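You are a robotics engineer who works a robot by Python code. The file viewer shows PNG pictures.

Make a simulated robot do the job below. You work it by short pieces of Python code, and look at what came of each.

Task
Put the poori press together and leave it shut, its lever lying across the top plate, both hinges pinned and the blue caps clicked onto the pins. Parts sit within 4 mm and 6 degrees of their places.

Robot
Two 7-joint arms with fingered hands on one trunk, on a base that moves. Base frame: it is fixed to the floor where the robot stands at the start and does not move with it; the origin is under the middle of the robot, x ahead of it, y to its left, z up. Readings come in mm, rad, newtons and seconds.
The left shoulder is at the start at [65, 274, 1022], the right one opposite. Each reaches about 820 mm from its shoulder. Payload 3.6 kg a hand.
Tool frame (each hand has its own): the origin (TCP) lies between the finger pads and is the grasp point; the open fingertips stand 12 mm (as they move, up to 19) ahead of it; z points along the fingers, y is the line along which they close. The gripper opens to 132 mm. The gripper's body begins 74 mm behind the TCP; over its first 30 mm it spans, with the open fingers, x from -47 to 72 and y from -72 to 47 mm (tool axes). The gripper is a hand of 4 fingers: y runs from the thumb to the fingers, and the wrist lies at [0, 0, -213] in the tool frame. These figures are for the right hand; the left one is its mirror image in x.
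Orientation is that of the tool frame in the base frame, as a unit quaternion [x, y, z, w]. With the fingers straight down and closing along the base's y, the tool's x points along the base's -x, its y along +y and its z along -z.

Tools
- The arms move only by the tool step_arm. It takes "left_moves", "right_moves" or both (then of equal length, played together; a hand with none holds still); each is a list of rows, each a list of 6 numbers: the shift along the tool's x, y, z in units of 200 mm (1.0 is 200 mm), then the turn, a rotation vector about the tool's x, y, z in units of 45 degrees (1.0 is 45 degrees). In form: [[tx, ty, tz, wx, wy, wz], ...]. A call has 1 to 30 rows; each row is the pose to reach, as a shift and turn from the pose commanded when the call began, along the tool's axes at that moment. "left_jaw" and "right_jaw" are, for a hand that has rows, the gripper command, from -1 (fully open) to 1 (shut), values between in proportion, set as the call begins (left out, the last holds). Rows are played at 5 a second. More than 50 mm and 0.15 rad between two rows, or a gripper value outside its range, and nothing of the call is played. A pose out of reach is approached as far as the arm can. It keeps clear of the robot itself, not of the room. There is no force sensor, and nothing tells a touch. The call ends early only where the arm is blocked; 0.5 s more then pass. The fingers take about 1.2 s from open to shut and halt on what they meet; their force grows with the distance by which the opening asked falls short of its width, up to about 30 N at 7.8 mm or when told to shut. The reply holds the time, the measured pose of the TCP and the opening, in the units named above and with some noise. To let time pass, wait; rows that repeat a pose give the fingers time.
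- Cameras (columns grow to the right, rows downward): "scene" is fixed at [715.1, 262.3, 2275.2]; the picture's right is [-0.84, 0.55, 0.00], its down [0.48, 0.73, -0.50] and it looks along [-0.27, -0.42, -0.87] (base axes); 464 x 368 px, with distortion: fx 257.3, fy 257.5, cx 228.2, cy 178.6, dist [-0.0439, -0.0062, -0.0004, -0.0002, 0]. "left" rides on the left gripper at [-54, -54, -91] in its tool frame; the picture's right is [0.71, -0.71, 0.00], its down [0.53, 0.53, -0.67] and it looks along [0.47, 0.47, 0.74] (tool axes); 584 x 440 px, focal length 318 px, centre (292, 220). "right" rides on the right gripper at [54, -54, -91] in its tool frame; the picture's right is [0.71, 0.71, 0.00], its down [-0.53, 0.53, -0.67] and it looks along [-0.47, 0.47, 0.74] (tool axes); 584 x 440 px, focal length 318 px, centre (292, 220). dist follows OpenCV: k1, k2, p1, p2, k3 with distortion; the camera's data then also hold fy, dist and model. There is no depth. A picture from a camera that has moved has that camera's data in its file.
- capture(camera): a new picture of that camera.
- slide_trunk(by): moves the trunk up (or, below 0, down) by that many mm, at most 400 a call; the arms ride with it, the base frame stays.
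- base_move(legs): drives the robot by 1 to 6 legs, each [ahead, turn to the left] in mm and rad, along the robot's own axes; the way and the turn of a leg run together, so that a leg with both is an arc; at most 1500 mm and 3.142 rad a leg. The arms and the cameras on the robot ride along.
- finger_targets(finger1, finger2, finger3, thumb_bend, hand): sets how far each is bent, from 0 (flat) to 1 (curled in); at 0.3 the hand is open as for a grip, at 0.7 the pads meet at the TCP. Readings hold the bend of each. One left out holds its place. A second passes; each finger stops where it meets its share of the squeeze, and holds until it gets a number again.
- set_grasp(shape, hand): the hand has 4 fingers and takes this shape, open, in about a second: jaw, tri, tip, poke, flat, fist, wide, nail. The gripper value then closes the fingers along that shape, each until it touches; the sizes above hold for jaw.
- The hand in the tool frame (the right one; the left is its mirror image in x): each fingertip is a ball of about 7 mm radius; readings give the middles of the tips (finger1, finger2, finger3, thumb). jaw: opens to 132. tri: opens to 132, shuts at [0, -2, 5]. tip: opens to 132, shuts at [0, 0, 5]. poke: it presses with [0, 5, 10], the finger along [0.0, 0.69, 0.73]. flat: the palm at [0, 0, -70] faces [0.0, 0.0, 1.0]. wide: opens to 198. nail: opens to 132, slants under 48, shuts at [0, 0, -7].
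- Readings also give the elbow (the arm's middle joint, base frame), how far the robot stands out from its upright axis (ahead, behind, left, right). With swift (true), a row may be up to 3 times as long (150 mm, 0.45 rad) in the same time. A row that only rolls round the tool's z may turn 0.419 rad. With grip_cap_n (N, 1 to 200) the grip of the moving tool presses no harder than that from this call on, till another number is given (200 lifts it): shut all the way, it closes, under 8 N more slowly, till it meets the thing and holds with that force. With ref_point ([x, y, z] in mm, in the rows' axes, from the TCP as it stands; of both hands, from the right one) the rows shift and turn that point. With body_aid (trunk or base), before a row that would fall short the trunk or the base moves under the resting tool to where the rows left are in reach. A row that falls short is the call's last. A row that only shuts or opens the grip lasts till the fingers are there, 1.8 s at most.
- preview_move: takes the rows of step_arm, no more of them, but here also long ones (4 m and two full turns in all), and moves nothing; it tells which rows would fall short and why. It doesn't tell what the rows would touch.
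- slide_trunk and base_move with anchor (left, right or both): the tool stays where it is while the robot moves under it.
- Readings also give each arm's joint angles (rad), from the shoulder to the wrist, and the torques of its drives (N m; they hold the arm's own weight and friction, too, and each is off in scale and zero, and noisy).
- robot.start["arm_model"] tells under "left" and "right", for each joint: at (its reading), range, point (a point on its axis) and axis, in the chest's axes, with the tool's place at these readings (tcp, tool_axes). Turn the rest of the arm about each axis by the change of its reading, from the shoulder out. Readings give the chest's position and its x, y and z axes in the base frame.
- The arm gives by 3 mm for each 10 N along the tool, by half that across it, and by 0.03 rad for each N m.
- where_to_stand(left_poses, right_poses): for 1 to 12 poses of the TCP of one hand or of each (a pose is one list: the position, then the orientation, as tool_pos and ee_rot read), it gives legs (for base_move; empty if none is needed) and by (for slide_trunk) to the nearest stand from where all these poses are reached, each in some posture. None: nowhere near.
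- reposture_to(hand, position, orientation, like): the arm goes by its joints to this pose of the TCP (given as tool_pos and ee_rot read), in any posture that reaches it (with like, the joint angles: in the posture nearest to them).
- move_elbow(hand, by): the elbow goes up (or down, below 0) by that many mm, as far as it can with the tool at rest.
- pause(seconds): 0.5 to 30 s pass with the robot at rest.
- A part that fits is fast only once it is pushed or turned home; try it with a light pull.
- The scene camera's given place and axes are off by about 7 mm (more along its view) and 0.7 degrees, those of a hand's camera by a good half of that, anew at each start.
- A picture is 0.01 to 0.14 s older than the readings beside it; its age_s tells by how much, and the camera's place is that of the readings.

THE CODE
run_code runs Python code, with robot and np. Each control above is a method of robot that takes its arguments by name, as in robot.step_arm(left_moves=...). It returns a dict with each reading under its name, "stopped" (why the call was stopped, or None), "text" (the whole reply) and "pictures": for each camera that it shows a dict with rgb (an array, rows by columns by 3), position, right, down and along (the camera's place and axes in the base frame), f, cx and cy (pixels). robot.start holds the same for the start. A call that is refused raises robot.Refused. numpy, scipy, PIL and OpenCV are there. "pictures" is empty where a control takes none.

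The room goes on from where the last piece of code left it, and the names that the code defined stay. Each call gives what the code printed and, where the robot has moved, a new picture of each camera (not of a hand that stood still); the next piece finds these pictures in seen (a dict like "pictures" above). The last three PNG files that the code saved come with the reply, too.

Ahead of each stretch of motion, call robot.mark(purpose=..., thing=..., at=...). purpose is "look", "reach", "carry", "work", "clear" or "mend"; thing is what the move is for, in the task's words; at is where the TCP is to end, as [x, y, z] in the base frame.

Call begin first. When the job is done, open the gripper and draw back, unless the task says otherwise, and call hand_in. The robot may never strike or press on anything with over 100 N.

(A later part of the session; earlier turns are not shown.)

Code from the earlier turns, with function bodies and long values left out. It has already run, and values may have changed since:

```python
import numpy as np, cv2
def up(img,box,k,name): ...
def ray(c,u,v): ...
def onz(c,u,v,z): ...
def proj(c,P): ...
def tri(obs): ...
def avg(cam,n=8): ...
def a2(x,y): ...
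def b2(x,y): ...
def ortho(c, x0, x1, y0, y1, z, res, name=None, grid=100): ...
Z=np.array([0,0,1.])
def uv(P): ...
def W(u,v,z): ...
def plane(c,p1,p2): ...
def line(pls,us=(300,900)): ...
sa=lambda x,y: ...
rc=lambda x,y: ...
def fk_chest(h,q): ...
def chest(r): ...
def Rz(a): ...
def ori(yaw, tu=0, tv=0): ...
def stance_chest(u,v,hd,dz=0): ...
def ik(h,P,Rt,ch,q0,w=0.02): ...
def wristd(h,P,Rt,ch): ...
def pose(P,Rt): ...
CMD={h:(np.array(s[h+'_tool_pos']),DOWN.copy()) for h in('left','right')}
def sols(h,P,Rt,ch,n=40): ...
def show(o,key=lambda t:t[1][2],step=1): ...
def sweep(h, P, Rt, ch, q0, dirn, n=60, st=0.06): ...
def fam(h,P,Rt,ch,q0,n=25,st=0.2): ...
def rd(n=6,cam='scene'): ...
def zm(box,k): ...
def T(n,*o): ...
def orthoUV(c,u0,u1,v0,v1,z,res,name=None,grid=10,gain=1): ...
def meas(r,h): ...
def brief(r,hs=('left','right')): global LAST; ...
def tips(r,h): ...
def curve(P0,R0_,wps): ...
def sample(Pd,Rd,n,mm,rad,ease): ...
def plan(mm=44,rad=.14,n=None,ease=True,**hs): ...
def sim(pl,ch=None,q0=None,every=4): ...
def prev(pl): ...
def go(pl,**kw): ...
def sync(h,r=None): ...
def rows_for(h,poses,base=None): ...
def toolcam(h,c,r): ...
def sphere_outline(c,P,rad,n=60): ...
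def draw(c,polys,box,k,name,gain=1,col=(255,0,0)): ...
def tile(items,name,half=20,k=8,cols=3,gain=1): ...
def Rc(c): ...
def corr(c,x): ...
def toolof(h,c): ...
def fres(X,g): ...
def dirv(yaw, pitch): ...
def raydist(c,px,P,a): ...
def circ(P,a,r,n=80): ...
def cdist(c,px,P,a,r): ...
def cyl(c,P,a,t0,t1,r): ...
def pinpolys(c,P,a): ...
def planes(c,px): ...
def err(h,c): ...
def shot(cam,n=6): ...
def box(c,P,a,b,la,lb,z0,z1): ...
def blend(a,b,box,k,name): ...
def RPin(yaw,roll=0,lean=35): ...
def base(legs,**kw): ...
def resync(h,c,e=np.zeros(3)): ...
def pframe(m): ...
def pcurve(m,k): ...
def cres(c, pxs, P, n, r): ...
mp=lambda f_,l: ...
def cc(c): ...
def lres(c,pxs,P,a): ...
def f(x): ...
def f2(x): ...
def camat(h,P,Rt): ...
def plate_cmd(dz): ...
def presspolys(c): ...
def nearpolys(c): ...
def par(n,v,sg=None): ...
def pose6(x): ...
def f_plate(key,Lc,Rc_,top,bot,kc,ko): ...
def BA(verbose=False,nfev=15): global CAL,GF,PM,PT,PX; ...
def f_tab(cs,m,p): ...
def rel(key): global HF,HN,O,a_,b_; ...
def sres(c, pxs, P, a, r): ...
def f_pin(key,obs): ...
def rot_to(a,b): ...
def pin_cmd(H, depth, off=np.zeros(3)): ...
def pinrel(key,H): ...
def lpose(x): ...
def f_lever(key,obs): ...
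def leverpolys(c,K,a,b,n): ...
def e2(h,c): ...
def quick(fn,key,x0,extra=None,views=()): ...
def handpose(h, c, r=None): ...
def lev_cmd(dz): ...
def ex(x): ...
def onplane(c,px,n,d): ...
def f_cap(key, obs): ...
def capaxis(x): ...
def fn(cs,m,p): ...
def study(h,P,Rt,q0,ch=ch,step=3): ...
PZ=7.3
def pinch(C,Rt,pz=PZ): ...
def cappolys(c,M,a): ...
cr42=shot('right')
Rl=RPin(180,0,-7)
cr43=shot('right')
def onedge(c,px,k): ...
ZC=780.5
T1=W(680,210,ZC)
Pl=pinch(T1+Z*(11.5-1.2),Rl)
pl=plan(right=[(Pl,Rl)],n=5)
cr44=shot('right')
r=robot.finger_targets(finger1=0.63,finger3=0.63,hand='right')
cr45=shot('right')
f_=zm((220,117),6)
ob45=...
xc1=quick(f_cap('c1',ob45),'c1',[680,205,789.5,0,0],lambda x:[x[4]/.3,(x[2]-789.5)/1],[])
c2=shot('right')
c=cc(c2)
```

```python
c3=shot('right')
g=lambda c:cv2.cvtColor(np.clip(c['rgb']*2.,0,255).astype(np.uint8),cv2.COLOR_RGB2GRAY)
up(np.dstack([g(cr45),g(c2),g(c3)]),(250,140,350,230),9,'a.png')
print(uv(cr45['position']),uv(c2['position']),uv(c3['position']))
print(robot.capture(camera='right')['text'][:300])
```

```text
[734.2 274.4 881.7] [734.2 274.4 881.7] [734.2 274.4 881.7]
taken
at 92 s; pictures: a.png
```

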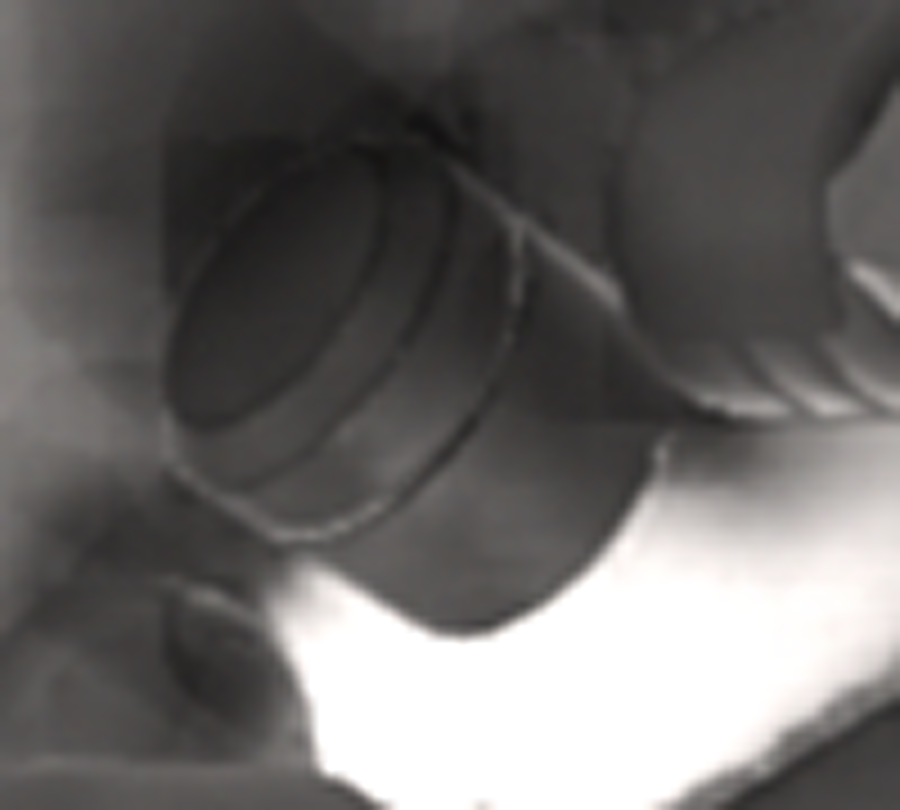

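```python
M1=W(*xc1[:3]);A1=capaxis(xc1)
RL=ori(180)
PgL=pinch(M1+A1*9.8,RL)
robot.mark(purpose='reach',thing='first blue cap',at=list(map(float,PgL)))
r=robot.finger_targets(finger1=0.59,finger2=1.0,finger3=0.59,thumb_bend=0.15,hand='left');brief(r,['left']);tips(r,'left')
C2=W(909.3,-299.5,792.5)
Rc2=RPin(150,0,55)
Pg2=pinch(C2+Z*9.9,Rc2)
P0,R0=CMD['right']
wr=[(P0+Z*32,R0),(W(725,70,868),RPin(175,0,10)),(W(850,-200,885),RPin(158,0,46)),(Pg2+Z*45,Rc2)]
N=19
plr=plan(right=wr,n=N)['right']
PL0,RL0=CMD['left']
pll=[(PL0,RL0)]*8+plan(left=[(W(690,270,885),RL),(PgL+Z*40,RL)],n=N-8)['left']
pl={'left':pll,'right':plr}
sim(pl,every=3);prev(pl)
print([uv(a[0]).round().tolist() for a in plr])
```

```text
left uv [710.5 380.5 905.3] w 79.1 q [ 1.91  0.66 -1.49  1.15 -1.24  1.58  2.05] elbow [ 441.7  489.2 1107.8] tq [15.95, 2.95, 5.11, -1.88, -0.08, -0.06, -0.33]
left [0.46, 0.89, 0.48, 0.33] [[-43.9, -0.3, 12.4], [0.2, -14.1, -22.8], [40.6, 0.1, 11.5], [-0.5, -82.0, -0.1]]
left 2 [ 1.91  0.66 -1.49  1.15 -1.24  1.58  2.05] el [ 442.3  491.2 1106.2] e 0.0 m 0.43
left 5 [ 1.91  0.66 -1.49  1.15 -1.24  1.58  2.05] el [ 442.3  491.2 1106.2] e 0.0 m 0.43
left 8 [ 1.92  0.65 -1.49  1.17 -1.24  1.57  2.08] el [ 443.4  488.8 1107.2] e 0.0 m 0.43
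left 11 [ 1.94  0.59 -1.48  1.26 -1.23  1.54  2.23] el [ 453.1  470.1 1109.5] e 0.0 m 0.47
left 14 [ 1.95  0.5  -1.48  1.3  -1.24  1.5   2.36] el [ 466.   444.6 1105.1] e 0.0 m 0.51
left 17 [ 1.92  0.41 -1.51  1.31 -1.27  1.43  2.45] el [ 478.4  423.  1087.8] e 0.0 m 0.56
left 18 [ 1.91  0.39 -1.51  1.31 -1.28  1.42  2.46] el [ 480.1  419.9 1084.6] e 0.0 m 0.55
right 2 [ 1.67  0.64 -1.19  1.61 -1.5   1.65  0.17] el [ 702.8 -120.1 1038.9] e 0.0 m 0.36
right 5 [ 1.51  1.04 -1.07  1.91 -1.47  1.53  0.11] el [ 699.  -250.8 1036.9] e 0.0 m 0.48
right 8 [ 1.16  1.4  -0.76  2.04 -1.43  1.34 -0.08] el [ 642.2 -370.3 1022.5] e 0.0 m 0.47
right 11 [ 0.67  1.7  -0.44  1.93 -1.16  1.03 -0.47] el [ 565.3 -438.6 1046.4] e 0.0 m 0.58
right 14 [ 0.3   1.92 -0.41  1.67 -0.49  0.8  -1.14] el [ 528.5 -447.3 1092.8] e 0.0 m 0.65
right 17 [ 0.23  1.79 -0.44  1.36 -0.3   0.89 -1.41] el [ 535.5 -455.5 1051.2] e 0.0 m 0.78
right 18 [ 0.24  1.75 -0.44  1.3  -0.3   0.91 -1.43] el [ 537.7 -456.3 1040.8] e 0.0 m 0.81
preview: every row is in reach
left fingertips at the last pose, as now bent (base frame): [[673.0, 31.0, 824.0], [719.0, 32.0, 859.0], [754.0, 8.0, 826.0], [738.0, 98.0, 837.0]]
right fingertips at the last pose, as now bent (base frame): [[804.0, -554.0, 849.0], [772.0, -559.0, 889.0], [779.0, -528.0, 849.0], [822.0, -510.0, 929.0]]
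[[680.0, 211.0, 814.0], [683.0, 201.0, 841.0], [693.0, 169.0, 853.0], [703.0, 137.0, 859.0], [714.0, 104.0, 864.0], [725.0, 71.0, 868.0], [736.0, 39.0, 871.0], [749.0, 7.0, 874.0], [763.0, -25.0, 877.0], [778.0, -57.0, 880.0], [793.0, -88.0, 882.0], [809.0, -119.0, 883.0], [824.0, -150.0, 884.0], [840.0, -181.0, 885.0], [856.0, -212.0, 884.0], [872.0, -242.0, 878.0], [887.0, -271.0, 867.0], [900.0, -293.0, 857.0], [906.0, -305.0, 852.0]]
at 93 s; pictures: scene, left
```

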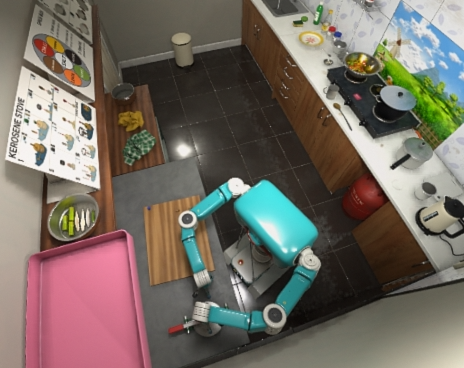

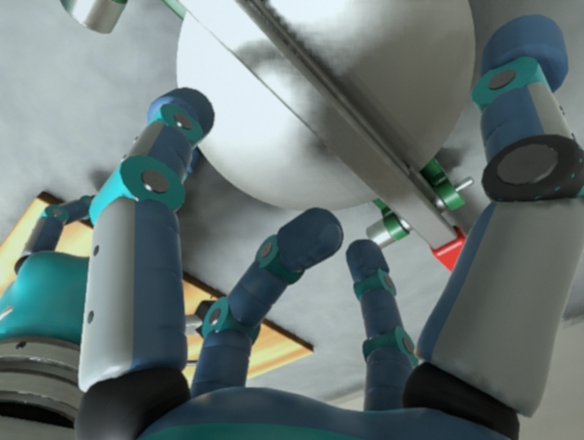

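```python
robot.mark(purpose='reach',thing='blue caps (right hand the second, left hand the first)',at=list(map(float,Pg2)))
r=go(pl);tips(r,'left');tips(r,'right')
cr46=shot('right');cl46=shot('left');err('right',cr46);err('left',cl46)
c=cc(cr46);q=proj(c,C2+Z*8)[0]
bxr=(int(q[0])-55,int(q[1])-45,int(q[0])+55,int(q[1])+45);print(bxr)
draw(c,[],bxr,8,'a.png')
c=cc(cl46);q=proj(c,M1+A1*8)[0]
bxl=(int(q[0])-55,int(q[1])-45,int(q[0])+55,int(q[1])+45);print(bxl)
draw(c,cappolys(c,M1,A1),bxl,8,'b.png',gain=1.6);
```

```text
left uv [682.2 214.9 836.3] w 78.8 q [ 1.91  0.38 -1.51  1.3  -1.28  1.42  2.44] elbow [ 479.1  416.5 1087.6] tq [15.03, 4.14, 5.79, -1.83, -0.05, -0.08, -0.37]
right uv [ 908.6 -305.2  852.1] w 77.2 q [ 0.61  1.8  -0.93  1.3  -0.15  0.9  -1.54] elbow [ 546.4 -449.9 1063.2] tq [6.25, 13.37, 5.77, -2.05, 0.12, 0.04, -0.1]
left err uv [-0.4 -1.5  0.1] rot [-0.02, 0.11, -0.21]
right err uv [ 2.3 -0.5  0.5] rot [0.14, 0.1, 0.12]
left [0.59, 1.0, 0.59, 0.31] [[-24.9, -0.7, 6.1], [-0.5, -17.2, -38.8], [25.6, -0.1, 6.2], [0.2, -89.8, -4.8]]
right [0.63, 1.0, 0.63, 0.31] [[17.6, 0.3, 5.2], [-0.4, -17.5, -39.2], [-18.1, 0.4, 5.1], [-0.6, -90.3, -5.2]]
right cam-derived [ 907.3 -304.7  853. ] err [ 1.  -0.   1.4] rot [0.19, 0.04, 0.18]
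left cam-derived [682.7 215.4 835.9] err [ 0.  -0.9 -0.3] rot [0.04, 0.13, -0.22]
(294, 159, 404, 249)
(237, 110, 347, 200)
at 97 s; pictures: scene, right, left, a.png, b.png
```

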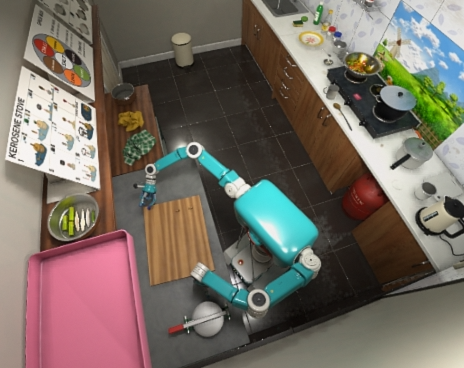

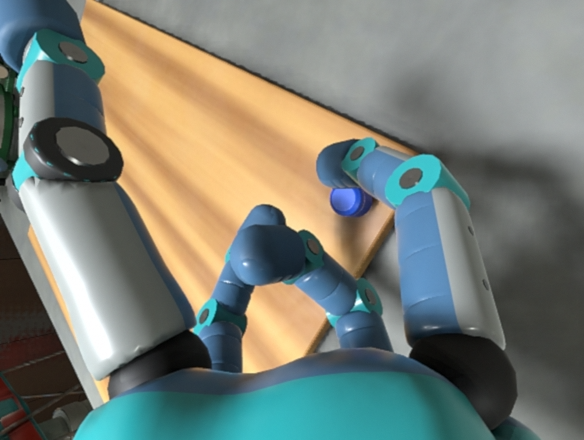

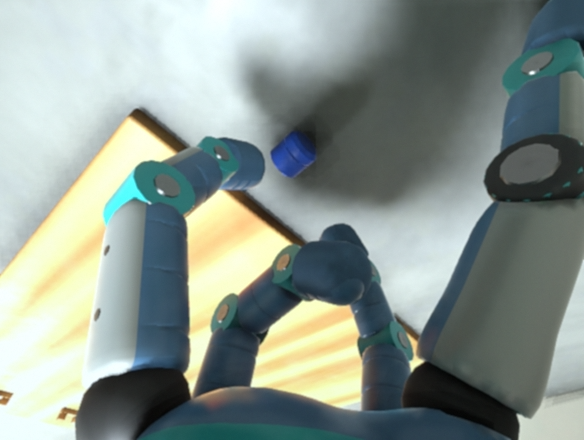

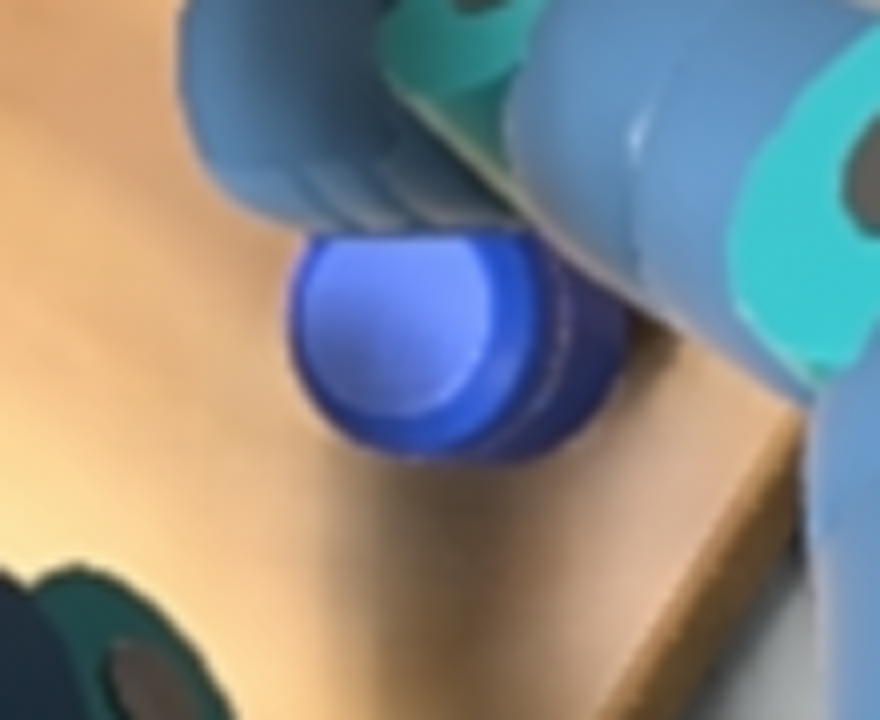

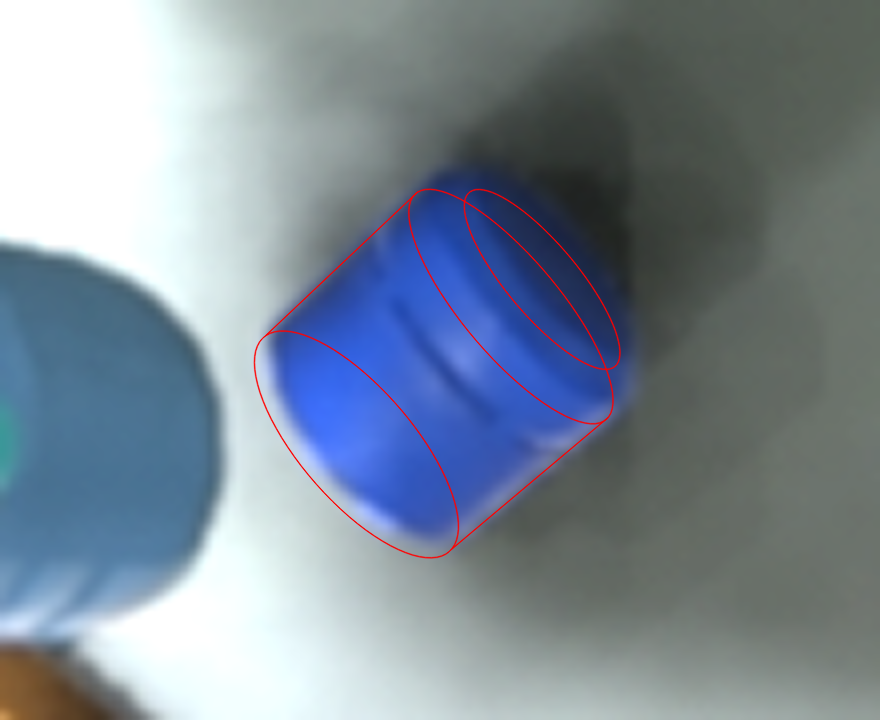

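```python
f_=zm(bxl,8)
ob46=[(cl46,'mouth',mp(f_,[(272,350),(290,410),(340,475),(400,528),(435,540)])),(cl46,'seam',mp(f_,[(382,240),(400,312),(440,365),(490,415),(550,443)])),
 (cl46,'sil',mp(f_,[(300,308),(350,258),(410,200),(490,510),(550,462),(600,422)]))]
xc1b=quick(f_cap('c1',ob45+ob46),'c1',xc1,lambda x:[x[4]/.3],[cr45,cl46])
xc1c=quick(f_cap('c1',ob46),'c1',xc1,lambda x:[x[4]/.3,(x[2]-789)/.7],[])
f_=zm(bxr,8)
ob46r=[(cr46,'top',mp(f_,[(303,320),(325,385),(390,418),(460,388),(494,312),(475,245),(322,255)])),(cr46,'cham',mp(f_,[(288,320),(312,400),(370,450),(420,458),(500,410),(540,310)])),(cr46,'mouth',mp(f_,[(520,462),(580,428),(622,360)]))]
xc2=quick(f_cap('c2',ob46r),'c2',[909.3,-299.5,792.5,0,90],lambda x:[(x[2]-792.7)/.7,x[3]/1,(x[4]-90)/.05],[])
for h,c in(('left',cl46),('right',cr46)):
    Ph,Rh=handpose(h,c);print(h,'handpose-cmd',uv(Ph-CMD[h][0]),uv(e2(h,c)))
```

```text
c1 [682.83, 207.0, 788.36, -0.41, -0.02] [0.6 0.6 0.8 0.7 0.3] 
 res [-0.9  0.8 -0.2 -0.2  0.3  1.9  0.5 -0.7 -0.4  0.3  0.5  0.5 -0.4 -0.1  0.  -0.4 -0.7 -0.8 -0.2  0.   0.1  0.1  0.9  0.5 -0.3  0.5 -0.1 -0.7 -0.1  0.3 -0.1  0.4 -0.1 -0.8  0.4  0.   0.1 -1.  -0.6
 -0.3 -0.1 -0.7 -0.3 -0.  -0.1]
c1 [682.81, 208.01, 788.73, -0.91, 0.01] [0.4 0.4 0.7 1.5 0.3] 
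 res [-0.1  0.3 -0.1  0.4 -0.1 -0.9  0.4  0.2  0.3 -0.7 -0.6 -0.3 -0.3 -1.  -0.5 -0.1  0.  -0.4]
c2 [911.96, -298.37, 792.83, 0.0, 90.0] [0.2 0.3 0.7 1.  0. ] 
 res [-0.2 -0.3 -0.3 -0.1  0.3  0.4  0.   0.8  0.2  0.5  0.8 -0.4 -0.   0.  -0.3  0.5  0.2  0.   0. ]
left handpose-cmd [ 0.  -0.9 -0.3] [-0.2 -1.2 -0.1]
right handpose-cmd [ 1.  -0.   1.4] [ 1.6 -0.3  0.9]
at 97 s; pictures: none, as the robot has not moved
```

```python
M1=W(682.8,207.7,788.6);A1=dirv(-.5,0);RL=ori(180.6)
PgL=pinch(M1+A1*10.2+Z*.3,RL)
C2=W(912,-298.4,792.8);Pg2=pinch(C2+Z*9.6,Rc2)
pl=plan(left=[(PgL-W(-.1,-1,0),RL)],right=[(Pg2+Z*22-W(1.1,0,0),Rc2),(Pg2-W(1.1,0,.6),Rc2)],n=6)
r=go(pl)
cr47=shot('right');cl47=shot('left')
for h,c,M,a,t,nm in(('left',cl47,M1,A1,10.2,'b.png'),('right',cr47,C2,Z,9.6,'a.png')):
    Ph,Rh=handpose(h,c);pc=Ph+Rh[:,2]*PZ;print(h,'pinch centre',uv(pc),'vs',uv(M+a*t))
    c=cc(c);draw(c,cappolys(c,M,a)+[(proj(c,[pc-Rh[:,0]*20,pc+Rh[:,0]*20]),(0,255,0))],(235,135,365,240),8,nm,gain=1.5)
```

```text
left uv [681.5 218.3 797.5] w 78.8 q [ 1.85  0.37 -1.55  1.31 -1.33  1.35  2.46] elbow [ 479.3  421.5 1065.8] tq [15.65, 3.82, 5.57, -1.24, -0.1, -0.04, -0.34]
right uv [ 910.4 -305.5  807.6] w 77.2 q [ 0.62  1.73 -1.01  1.26 -0.1   0.87 -1.64] elbow [ 554.6 -445.  1044.4] tq [5.27, 13.07, 5.58, -2.68, 0.17, 0.11, -0.14]
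left err uv [-1.3 -0.6  1.3] rot [-0.15, 0.21, -0.34]
right err uv [ 2.5 -1.9  1.6] rot [0.07, -0.05, 0.21]
left pinch centre [681.1 218.5 787.4] vs [682.7 217.9 788.6]
right pinch centre [ 912.5 -299.3  803. ] vs [ 912.  -298.4  802.4]
at 99 s; pictures: scene, right, left, b.png, a.png
```

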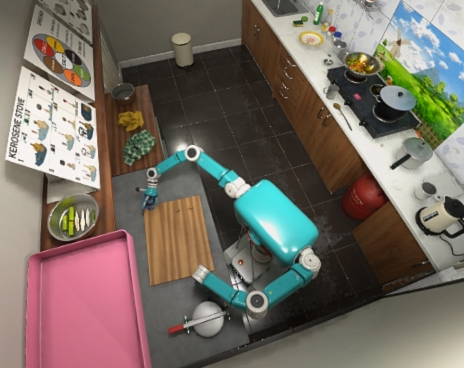

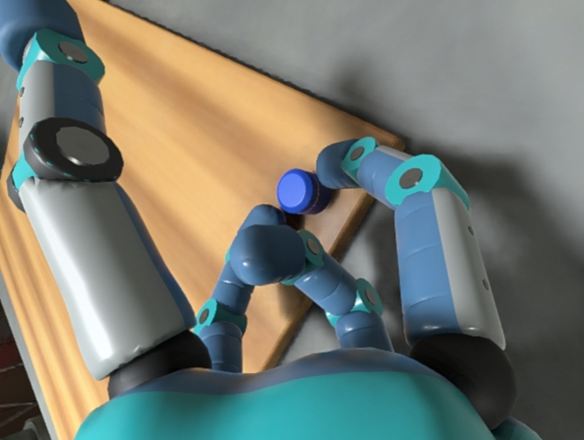

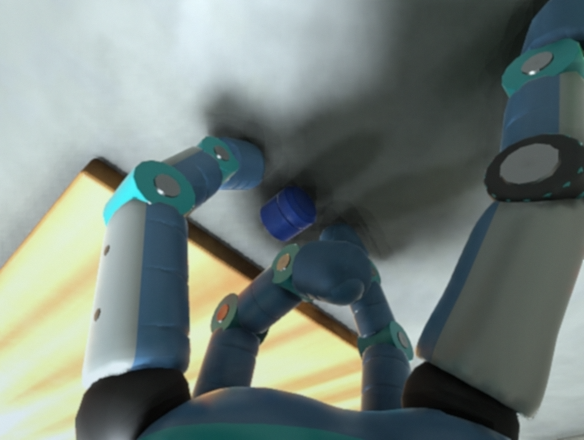

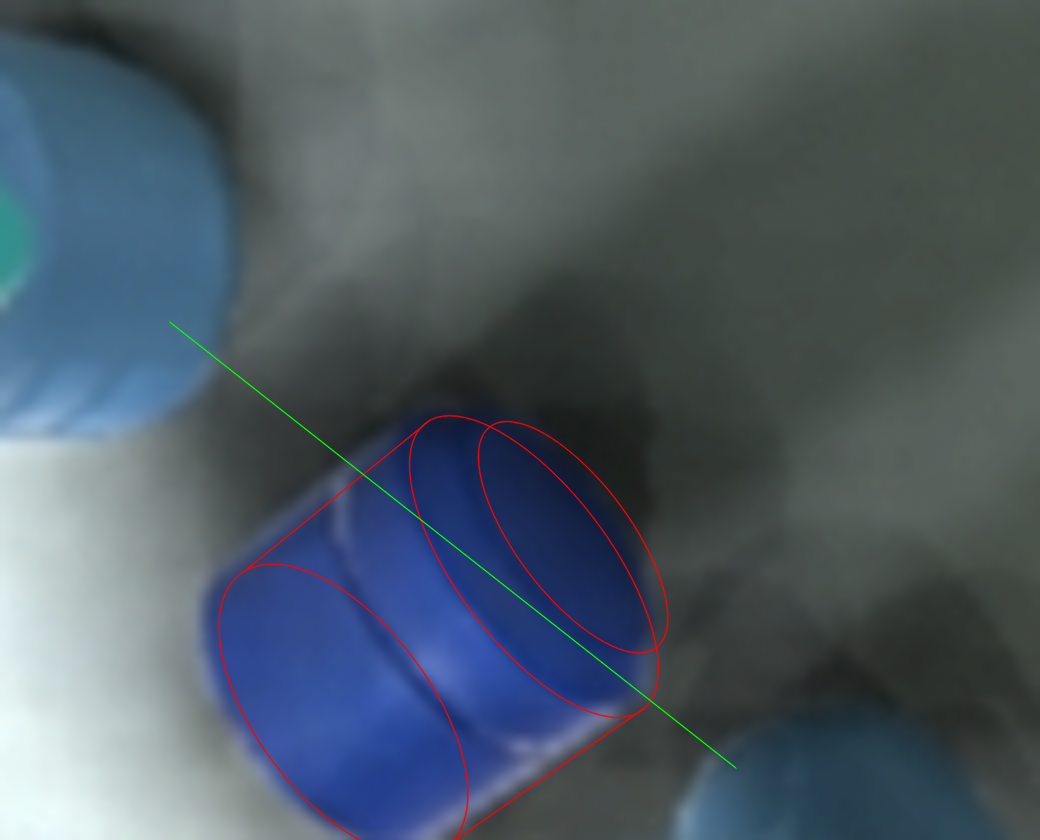

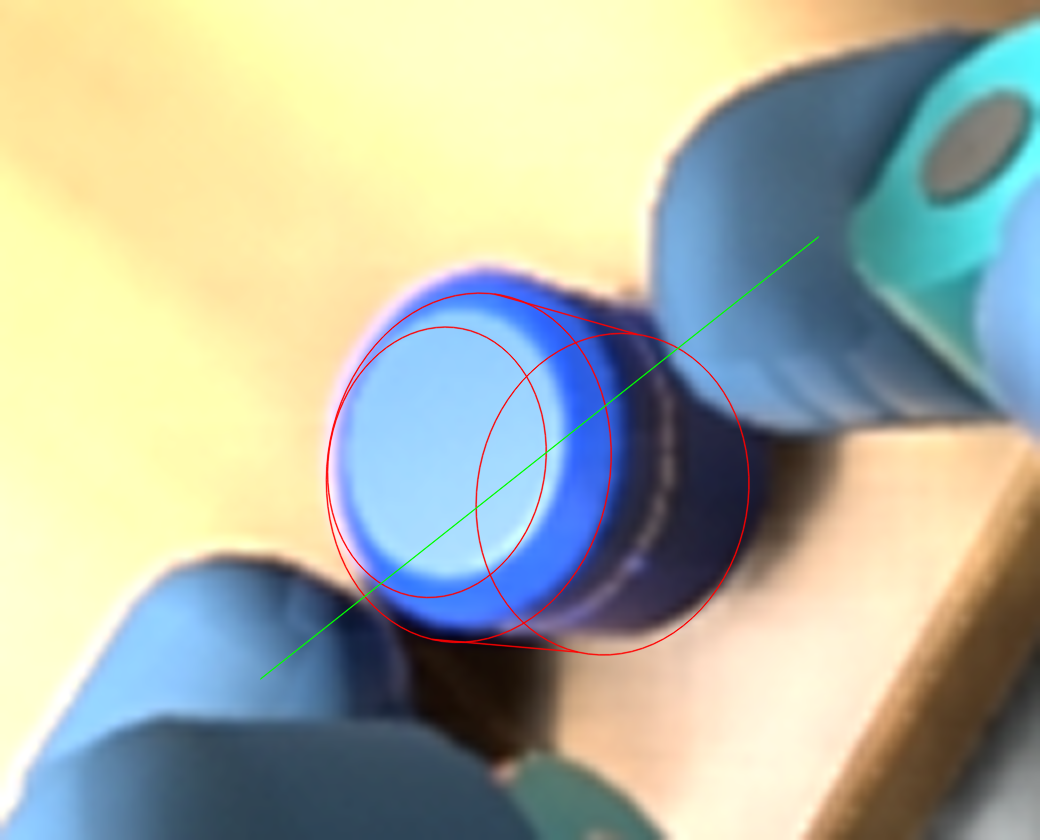

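```python
bx=(245,170,335,255);draw(cl47,[],bx,11,'a.png',gain=2.2);
```

```text
at 99 s; pictures: a.png
```

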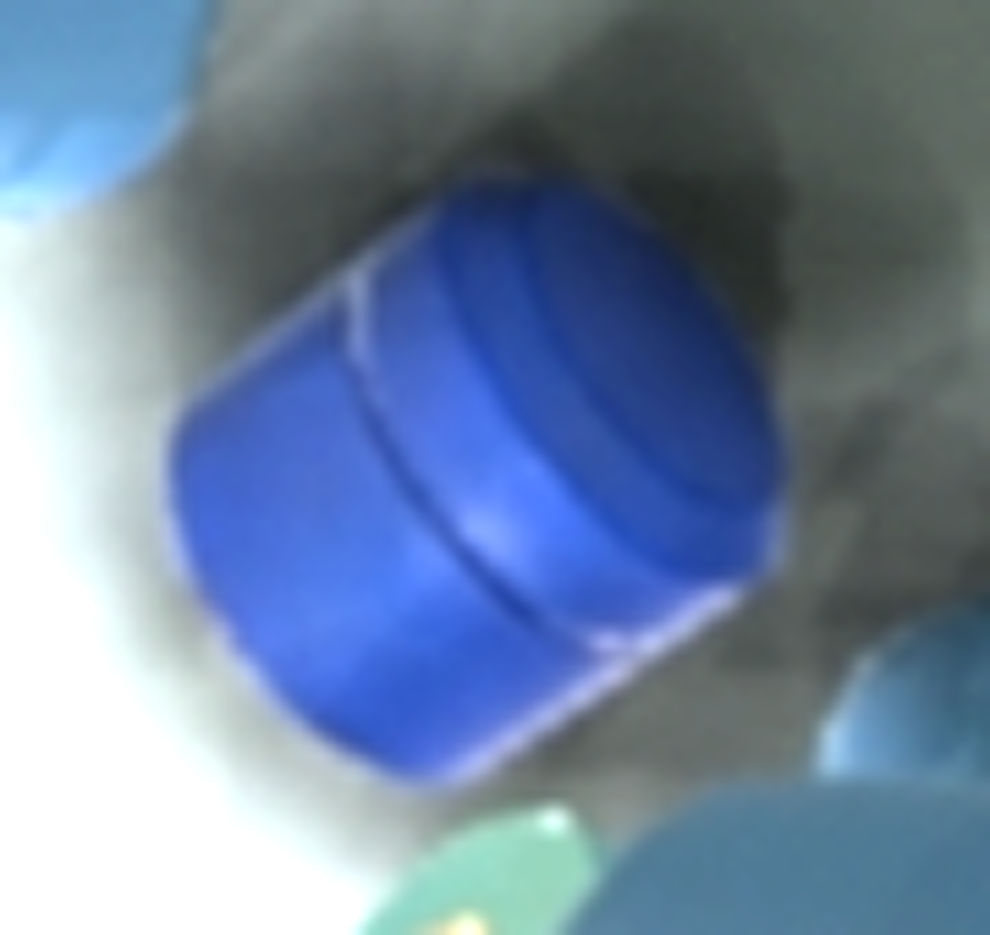

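```python
f_=zm(bx,11)
ob47=[(cl47,'mouth',mp(f_,[(170,470),(190,575),(250,670),(320,740),(400,783)])),(cl47,'seam',mp(f_,[(352,290),(365,390),(420,495),(480,570),(540,622),(600,648)])),
 (cl47,'cham',mp(f_,[(443,230),(470,330),(530,440),(600,520),(680,578)])),(cl47,'top',mp(f_,[(528,220),(560,320),(620,420),(690,490),(755,512),(778,440),(700,275)])),
 (cl47,'sil',mp(f_,[(220,378),(300,312),(410,225),(500,752),(600,688),(720,612)]))]
xa=quick(f_cap('c1',ob47),'c1',xc1b,lambda x:[x[4]/.3],[])
xb=quick(f_cap('c1',ob45+ob46+ob47),'c1',xc1b,lambda x:[x[4]/.3],[cr45,cl46,cl47])
Ph,Rh=handpose('left',cl47)
print('mouth in tool',Rh.T@(W(*xa[:3])-Ph),'axis',np.round(Rh.T@capaxis(xa),3).tolist())
```

```text
c1 [681.46, 207.63, 789.0, 1.48, -0.16] [0.5 0.5 0.8 0.8 0.3] 
 res [-0.4  0.7  0.5  0.4  0.4  0.5  0.6  0.4  0.3  0.2 -0.4 -0.4 -1.4 -1.4 -1.5 -1.4  1.  -0.2  0.2  0.5  0.3 -1.1 -0.1 -0.8 -0.4 -0.1 -0.3 -0.1  0.2 -0.5]
c1 [682.37, 207.19, 788.52, 0.42, -0.11] [0.5 0.5 0.6 0.5 0.3] 
 res [-1.1  1.1 -0.  -0.3  0.   1.6  0.4 -0.9 -0.1  0.4  0.4  0.2 -0.8  0.1  0.2 -0.4 -0.9 -0.9 -0.3  0.1  0.1  0.2  0.9  0.1 -0.8  0.5  0.1 -0.3 -0.2  0.3 -0.1  0.3 -0.2 -0.6  0.6  0.2  0.1 -1.2 -1.
 -0.5 -0.1 -0.5 -0.3 -0.1  0.   0.9  0.7  0.7  0.6  0.4  0.4  0.2  0.3  0.4 -0.1 -0.8 -2.  -1.7 -1.6 -1.1  0.5 -0.7 -0.1  0.6  0.7 -1.2 -0.1 -0.1  0.1  0.1 -0.6 -0.2  0.5 -0.4]
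mouth in tool [ 0.3 10.8  5.7] axis [0.033, -0.999, 0.001]
at 99 s; pictures: none, as the robot has not moved
```

```python
r=robot.finger_targets(finger1=0.72,finger3=0.72,hand='left')
r=robot.finger_targets(finger1=0.72,finger3=0.72,hand='right');brief(r);tips(r,'left');tips(r,'right')
cr48=shot('right');cl48=shot('left')
draw(cl48,[],bx,11,'a.png',gain=2.2);draw(cr48,[],(235,135,365,240),8,'b.png');
```

```text
left uv [681.7 218.9 797.9] w 76.6 q [ 1.85  0.37 -1.55  1.31 -1.33  1.36  2.46] elbow [ 479.2  418.7 1066.1] tq [14.13, 2.8, 5.12, -1.39, 0.09, 0.02, -0.34]
right uv [ 908.6 -305.8  807.4] w 76.4 q [ 0.62  1.73 -1.01  1.26 -0.1   0.87 -1.64] elbow [ 554.6 -445.  1044.4] tq [5.07, 12.59, 5.13, -2.2, -0.06, 0.24, -0.1]
left [0.65, 1.0, 0.65, 0.31] [[-13.0, -0.1, 6.7], [-0.5, -17.2, -38.8], [12.5, 0.2, 7.9], [0.2, -89.8, -4.8]]
right [0.66, 1.0, 0.65, 0.31] [[12.0, 0.4, 7.2], [-0.4, -17.5, -39.2], [-12.4, -0.3, 8.3], [-0.6, -90.3, -5.2]]
at 101 s; pictures: scene, a.png, b.png
```

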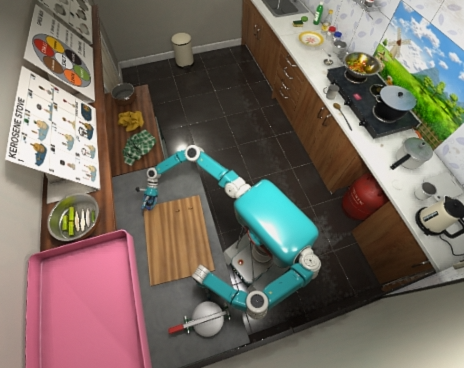

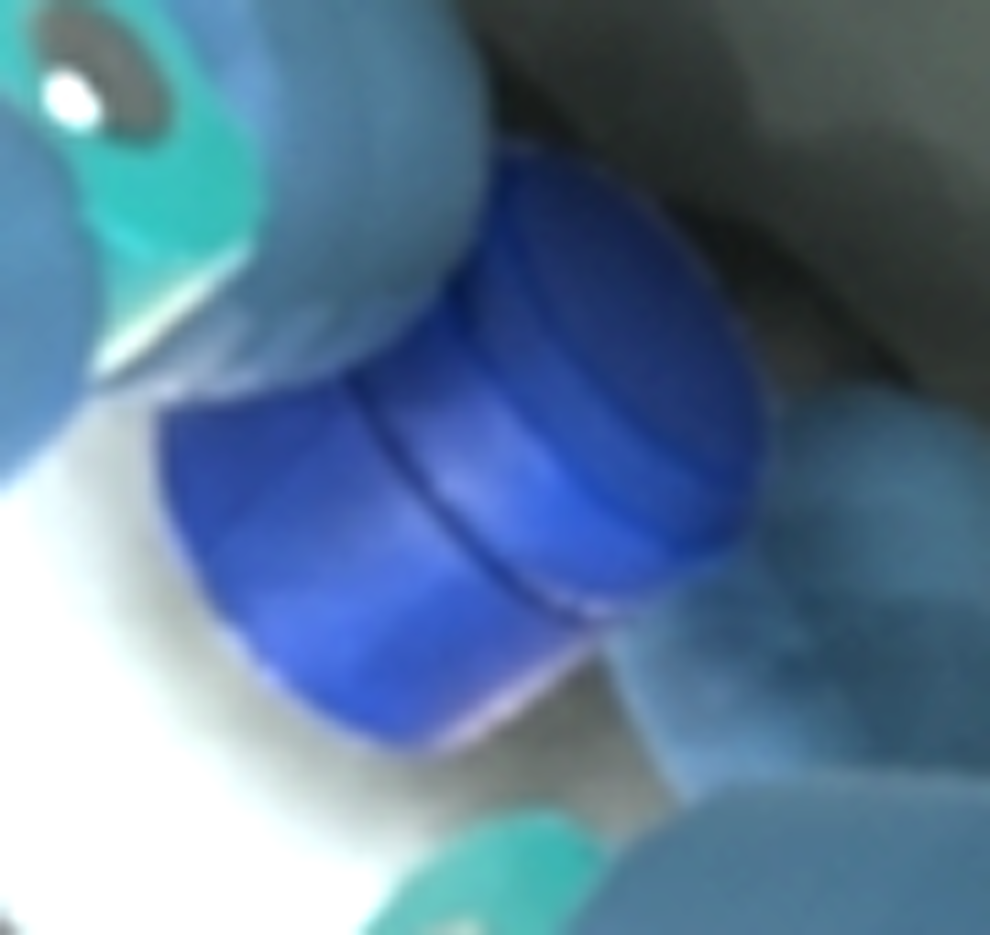

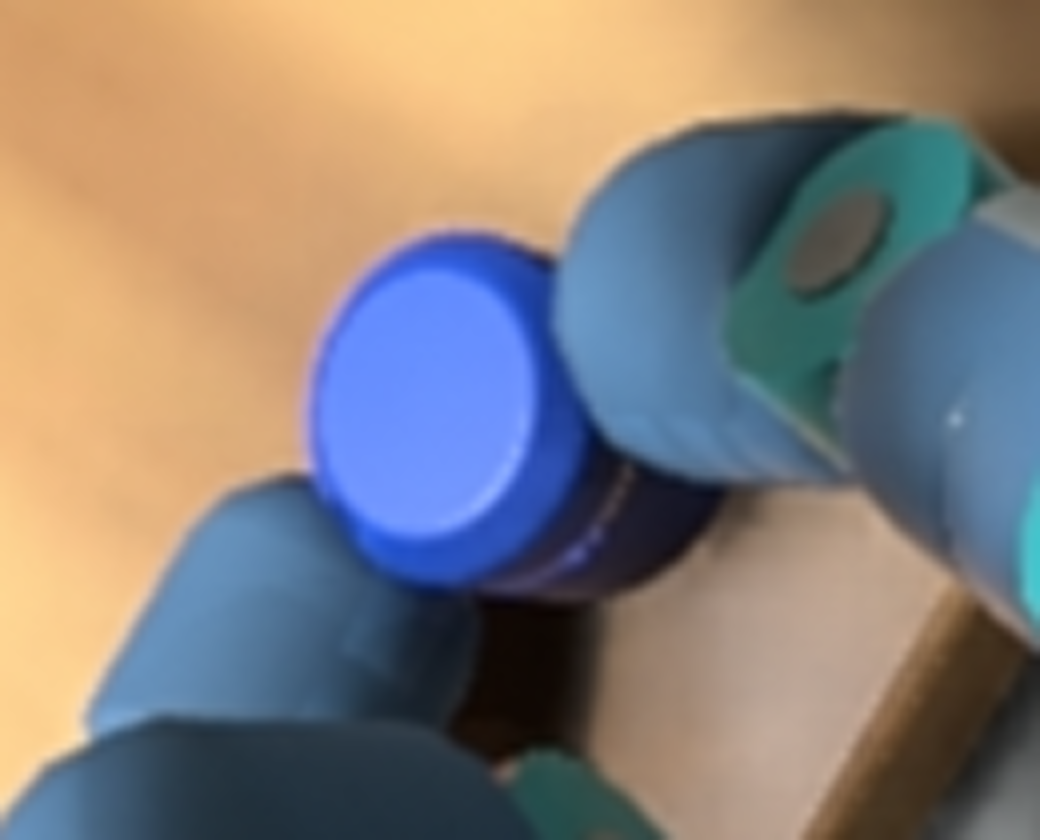

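```python
f_=zm(bx,11)
ob48=[(cl48,'mouth',mp(f_,[(157,440),(180,540),(240,635),(310,705),(390,748)])),(cl48,'seam',mp(f_,[(360,390),(410,470),(470,540),(530,593),(590,616)])),
 (cl48,'cham',mp(f_,[(465,310),(520,410),(590,490),(675,550)])),(cl48,'top',mp(f_,[(515,195),(548,290),(610,392),(680,462),(745,485),(766,410),(690,245)])),
 (cl48,'sil',mp(f_,[(480,728),(560,675),(700,585)]))]
Ph,Rh=handpose('left',cl48)
xa=quick(f_cap('c1',ob48),'c1',xc1b,lambda x:[x[4]/1,((Rh.T@(W(*x[:3])+capaxis(x)*10.5-Ph))[0]+.2)/.3],[])
mL=Rh.T@(W(*xa[:3])-Ph);aL=Rh.T@capaxis(xa)
print('mouth in tool',mL,'axis',np.round(aL,3).tolist())
f_=zm((235,135),8)
ob48r=[(cr48,'top',mp(f_,[(318,415),(345,320),(435,268),(510,300),(537,385),(495,495),(415,540),(345,505)])),(cr48,'cham',mp(f_,[(308,410),(350,295),(460,231),(440,592),(370,560),(545,520)])),(cr48,'mouth',mp(f_,[(590,598),(670,560),(718,500)]))]
Ph,Rh=handpose('right',cr48)
xb=quick(f_cap('c2',ob48r),'c2',xc2,lambda x:[x[3]/1,(x[4]-90)/.05,((Rh.T@(W(*x[:3])+Z*9-Ph))[0]+.2)/.3],[])
print('mouth in tool',Rh.T@(W(*xb[:3])-Ph), 'pinch rel mouth',uv(Ph+Rh[:,2]*7.5-W(*xb[:3])))
draw(cc(cr48),cappolys(cc(cr48),W(*xb[:3]),capaxis(xb)),(235,135,365,240),8,'b.png');
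```

```text
c1 [681.84, 207.12, 789.96, 2.06, -0.43] [0.3 0.3 0.5 1.  0.7] 
 res [-0.4  0.2  0.  -0.  -0.1  1.4  0.8  0.4  0.5 -0.5 -1.5 -1.2 -1.3 -1.2  1.   0.   0.4  0.9  1.  -0.7  0.4  0.1  0.1  0.4 -0.4 -0. ]
mouth in tool [-0.6 10.7  6.5] axis [0.041, -0.999, 0.007]
c2 [914.47, -297.05, 793.03, 0.0, 90.0] [0.1 0.4 0.5 1.  0.1] 
 res [-0.8 -0.4 -0.2  1.3  1.2  0.4  0.7  0.   0.9  0.8  0.6  1.8  0.5 -1.1 -0.2 -1.  -0.1  0.   0.1  0.3]
mouth in tool [-0.1  6.2 16.2] pinch rel mouth [-1.7 -3.1 10.1]
at 101 s; pictures: b.png
```

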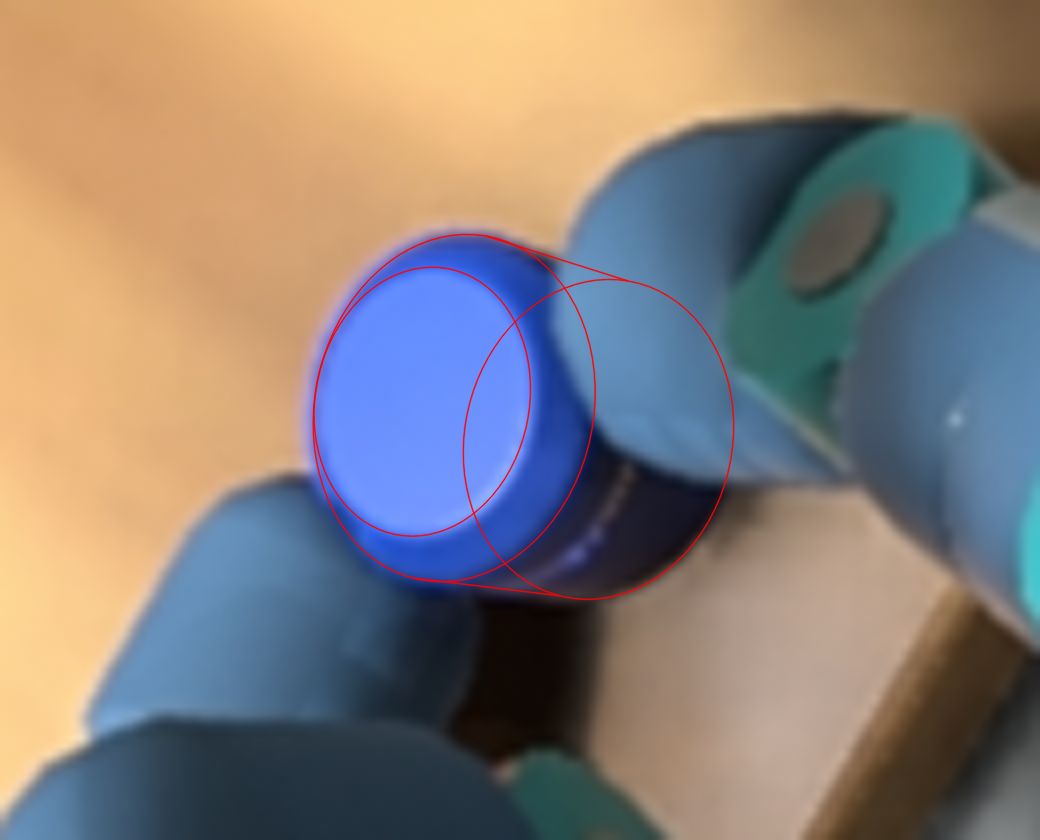

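```python
import time
time.sleep(1.5)
c3=shot('right')
g=lambda c:cv2.cvtColor(np.clip(c['rgb']*1.2,0,255).astype(np.uint8),cv2.COLOR_RGB2GRAY)
up(np.dstack([g(cr48),g(c3),g(c3)]),(250,140,350,230),9,'a.png')
print(c3['age_s'] if 'age_s' in c3 else c3.keys())
Ph,Rh=handpose('right',cr42)
f_=zm((220,127),6)
o42=[(cr42,'top',mp(f_,[(330,400),(360,315),(425,287),(475,315),(497,378),(468,458),(408,492),(350,465)])),(cr42,'cham',mp(f_,[(323,395),(365,298),(440,259),(420,530),(360,503),(510,470)]))]
xb1=quick(f_cap('c2',o42),'c2',[779,-204,793,0,90],lambda x:[x[3]/1,(x[4]-90)/.05,((Rh.T@(W(*x[:3])+Z*9-Ph))[0]+.2)/.3],[])
print('first cap: mouth in tool',Rh.T@(W(*xb1[:3])-Ph), 'pinch rel mouth',uv(Ph+Rh[:,2]*7.5-W(*xb1[:3])))
```

```text
0.094
c2 [778.39, -202.94, 793.33, 0.0, 90.0] [0.2 0.3 0.5 1.  0. ] 
 res [-0.8 -0.5 -0.   0.5  0.8 -0.1 -0.1 -0.2  0.7 -0.1  0.3  0.8  1.  -1.8  0.  -0.   0.1]
first cap: mouth in tool [-0.2  6.6 12.3] pinch rel mouth [ 0.1 -0.1  8.1]
at 101 s; pictures: a.png
```

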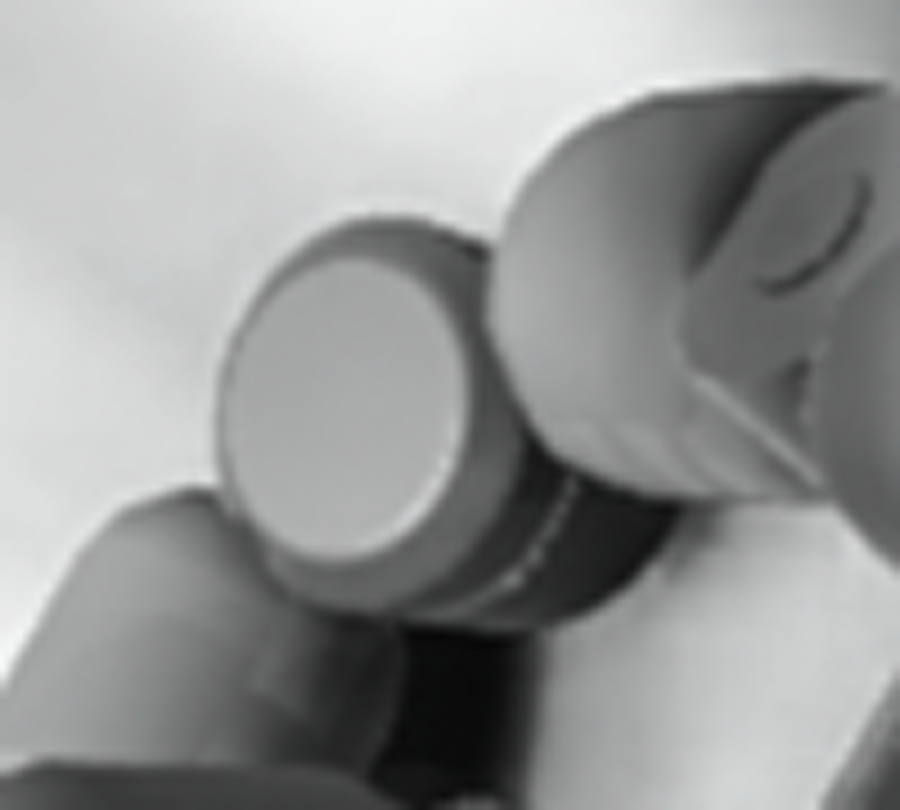

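```python
robot.mark(purpose='carry',thing='blue caps',at=list(map(float,Pl)))
pl=plan(left=[(CMD['left'][0]+Z*35,CMD['left'][1])],right=[(CMD['right'][0]+Z*18,CMD['right'][1])],n=3)
r=go(pl);tips(r,'left');tips(r,'right')
cr49=shot('right');cl49=shot('left')
def bl(a,b,box,k,name,gain=1.5):
    g=lambda c:np.clip((c['rgb'][...,2].astype(float)-c['rgb'][...,1]*.9)*3*gain/1.5+c['rgb'][...,1]*.3,0,255).astype(np.uint8)
    up(np.dstack([g(a),g(b),g(b)]),box,k,name)
bl(cr48,cr49,(250,140,350,230),8,'a.png');bl(cl48,cl49,(240,165,340,255),8,'b.png')
```

```text
left uv [681.4 217.7 830.7] w 76.6 q [ 1.9   0.39 -1.52  1.31 -1.29  1.41  2.46] elbow [ 477.9  420.4 1083.5] tq [15.39, 3.92, 5.79, -1.43, 0.0, 0.0, -0.33]
right uv [ 909.  -304.6  825.2] w 76.5 q [ 0.64  1.76 -1.    1.28 -0.12  0.88 -1.6 ] elbow [ 547.5 -447.2 1051.7] tq [5.86, 12.91, 5.81, -2.32, 0.19, 0.2, -0.13]
left err uv [-1.4 -1.2 -0.5] rot [-0.02, 0.11, -0.34]
right err uv [ 1.  -1.   1.2] rot [0.08, 0.1, 0.16]
left [0.65, 1.0, 0.65, 0.31] [[-13.5, 0.1, 8.1], [-0.5, -17.2, -38.8], [12.5, 0.2, 7.9], [0.2, -89.8, -4.8]]
right [0.65, 1.0, 0.65, 0.31] [[12.0, 0.4, 7.2], [-0.4, -17.5, -39.2], [-12.4, -0.3, 8.3], [-0.6, -90.3, -5.2]]
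at 102 s; pictures: scene, right, left, a.png, b.png
```

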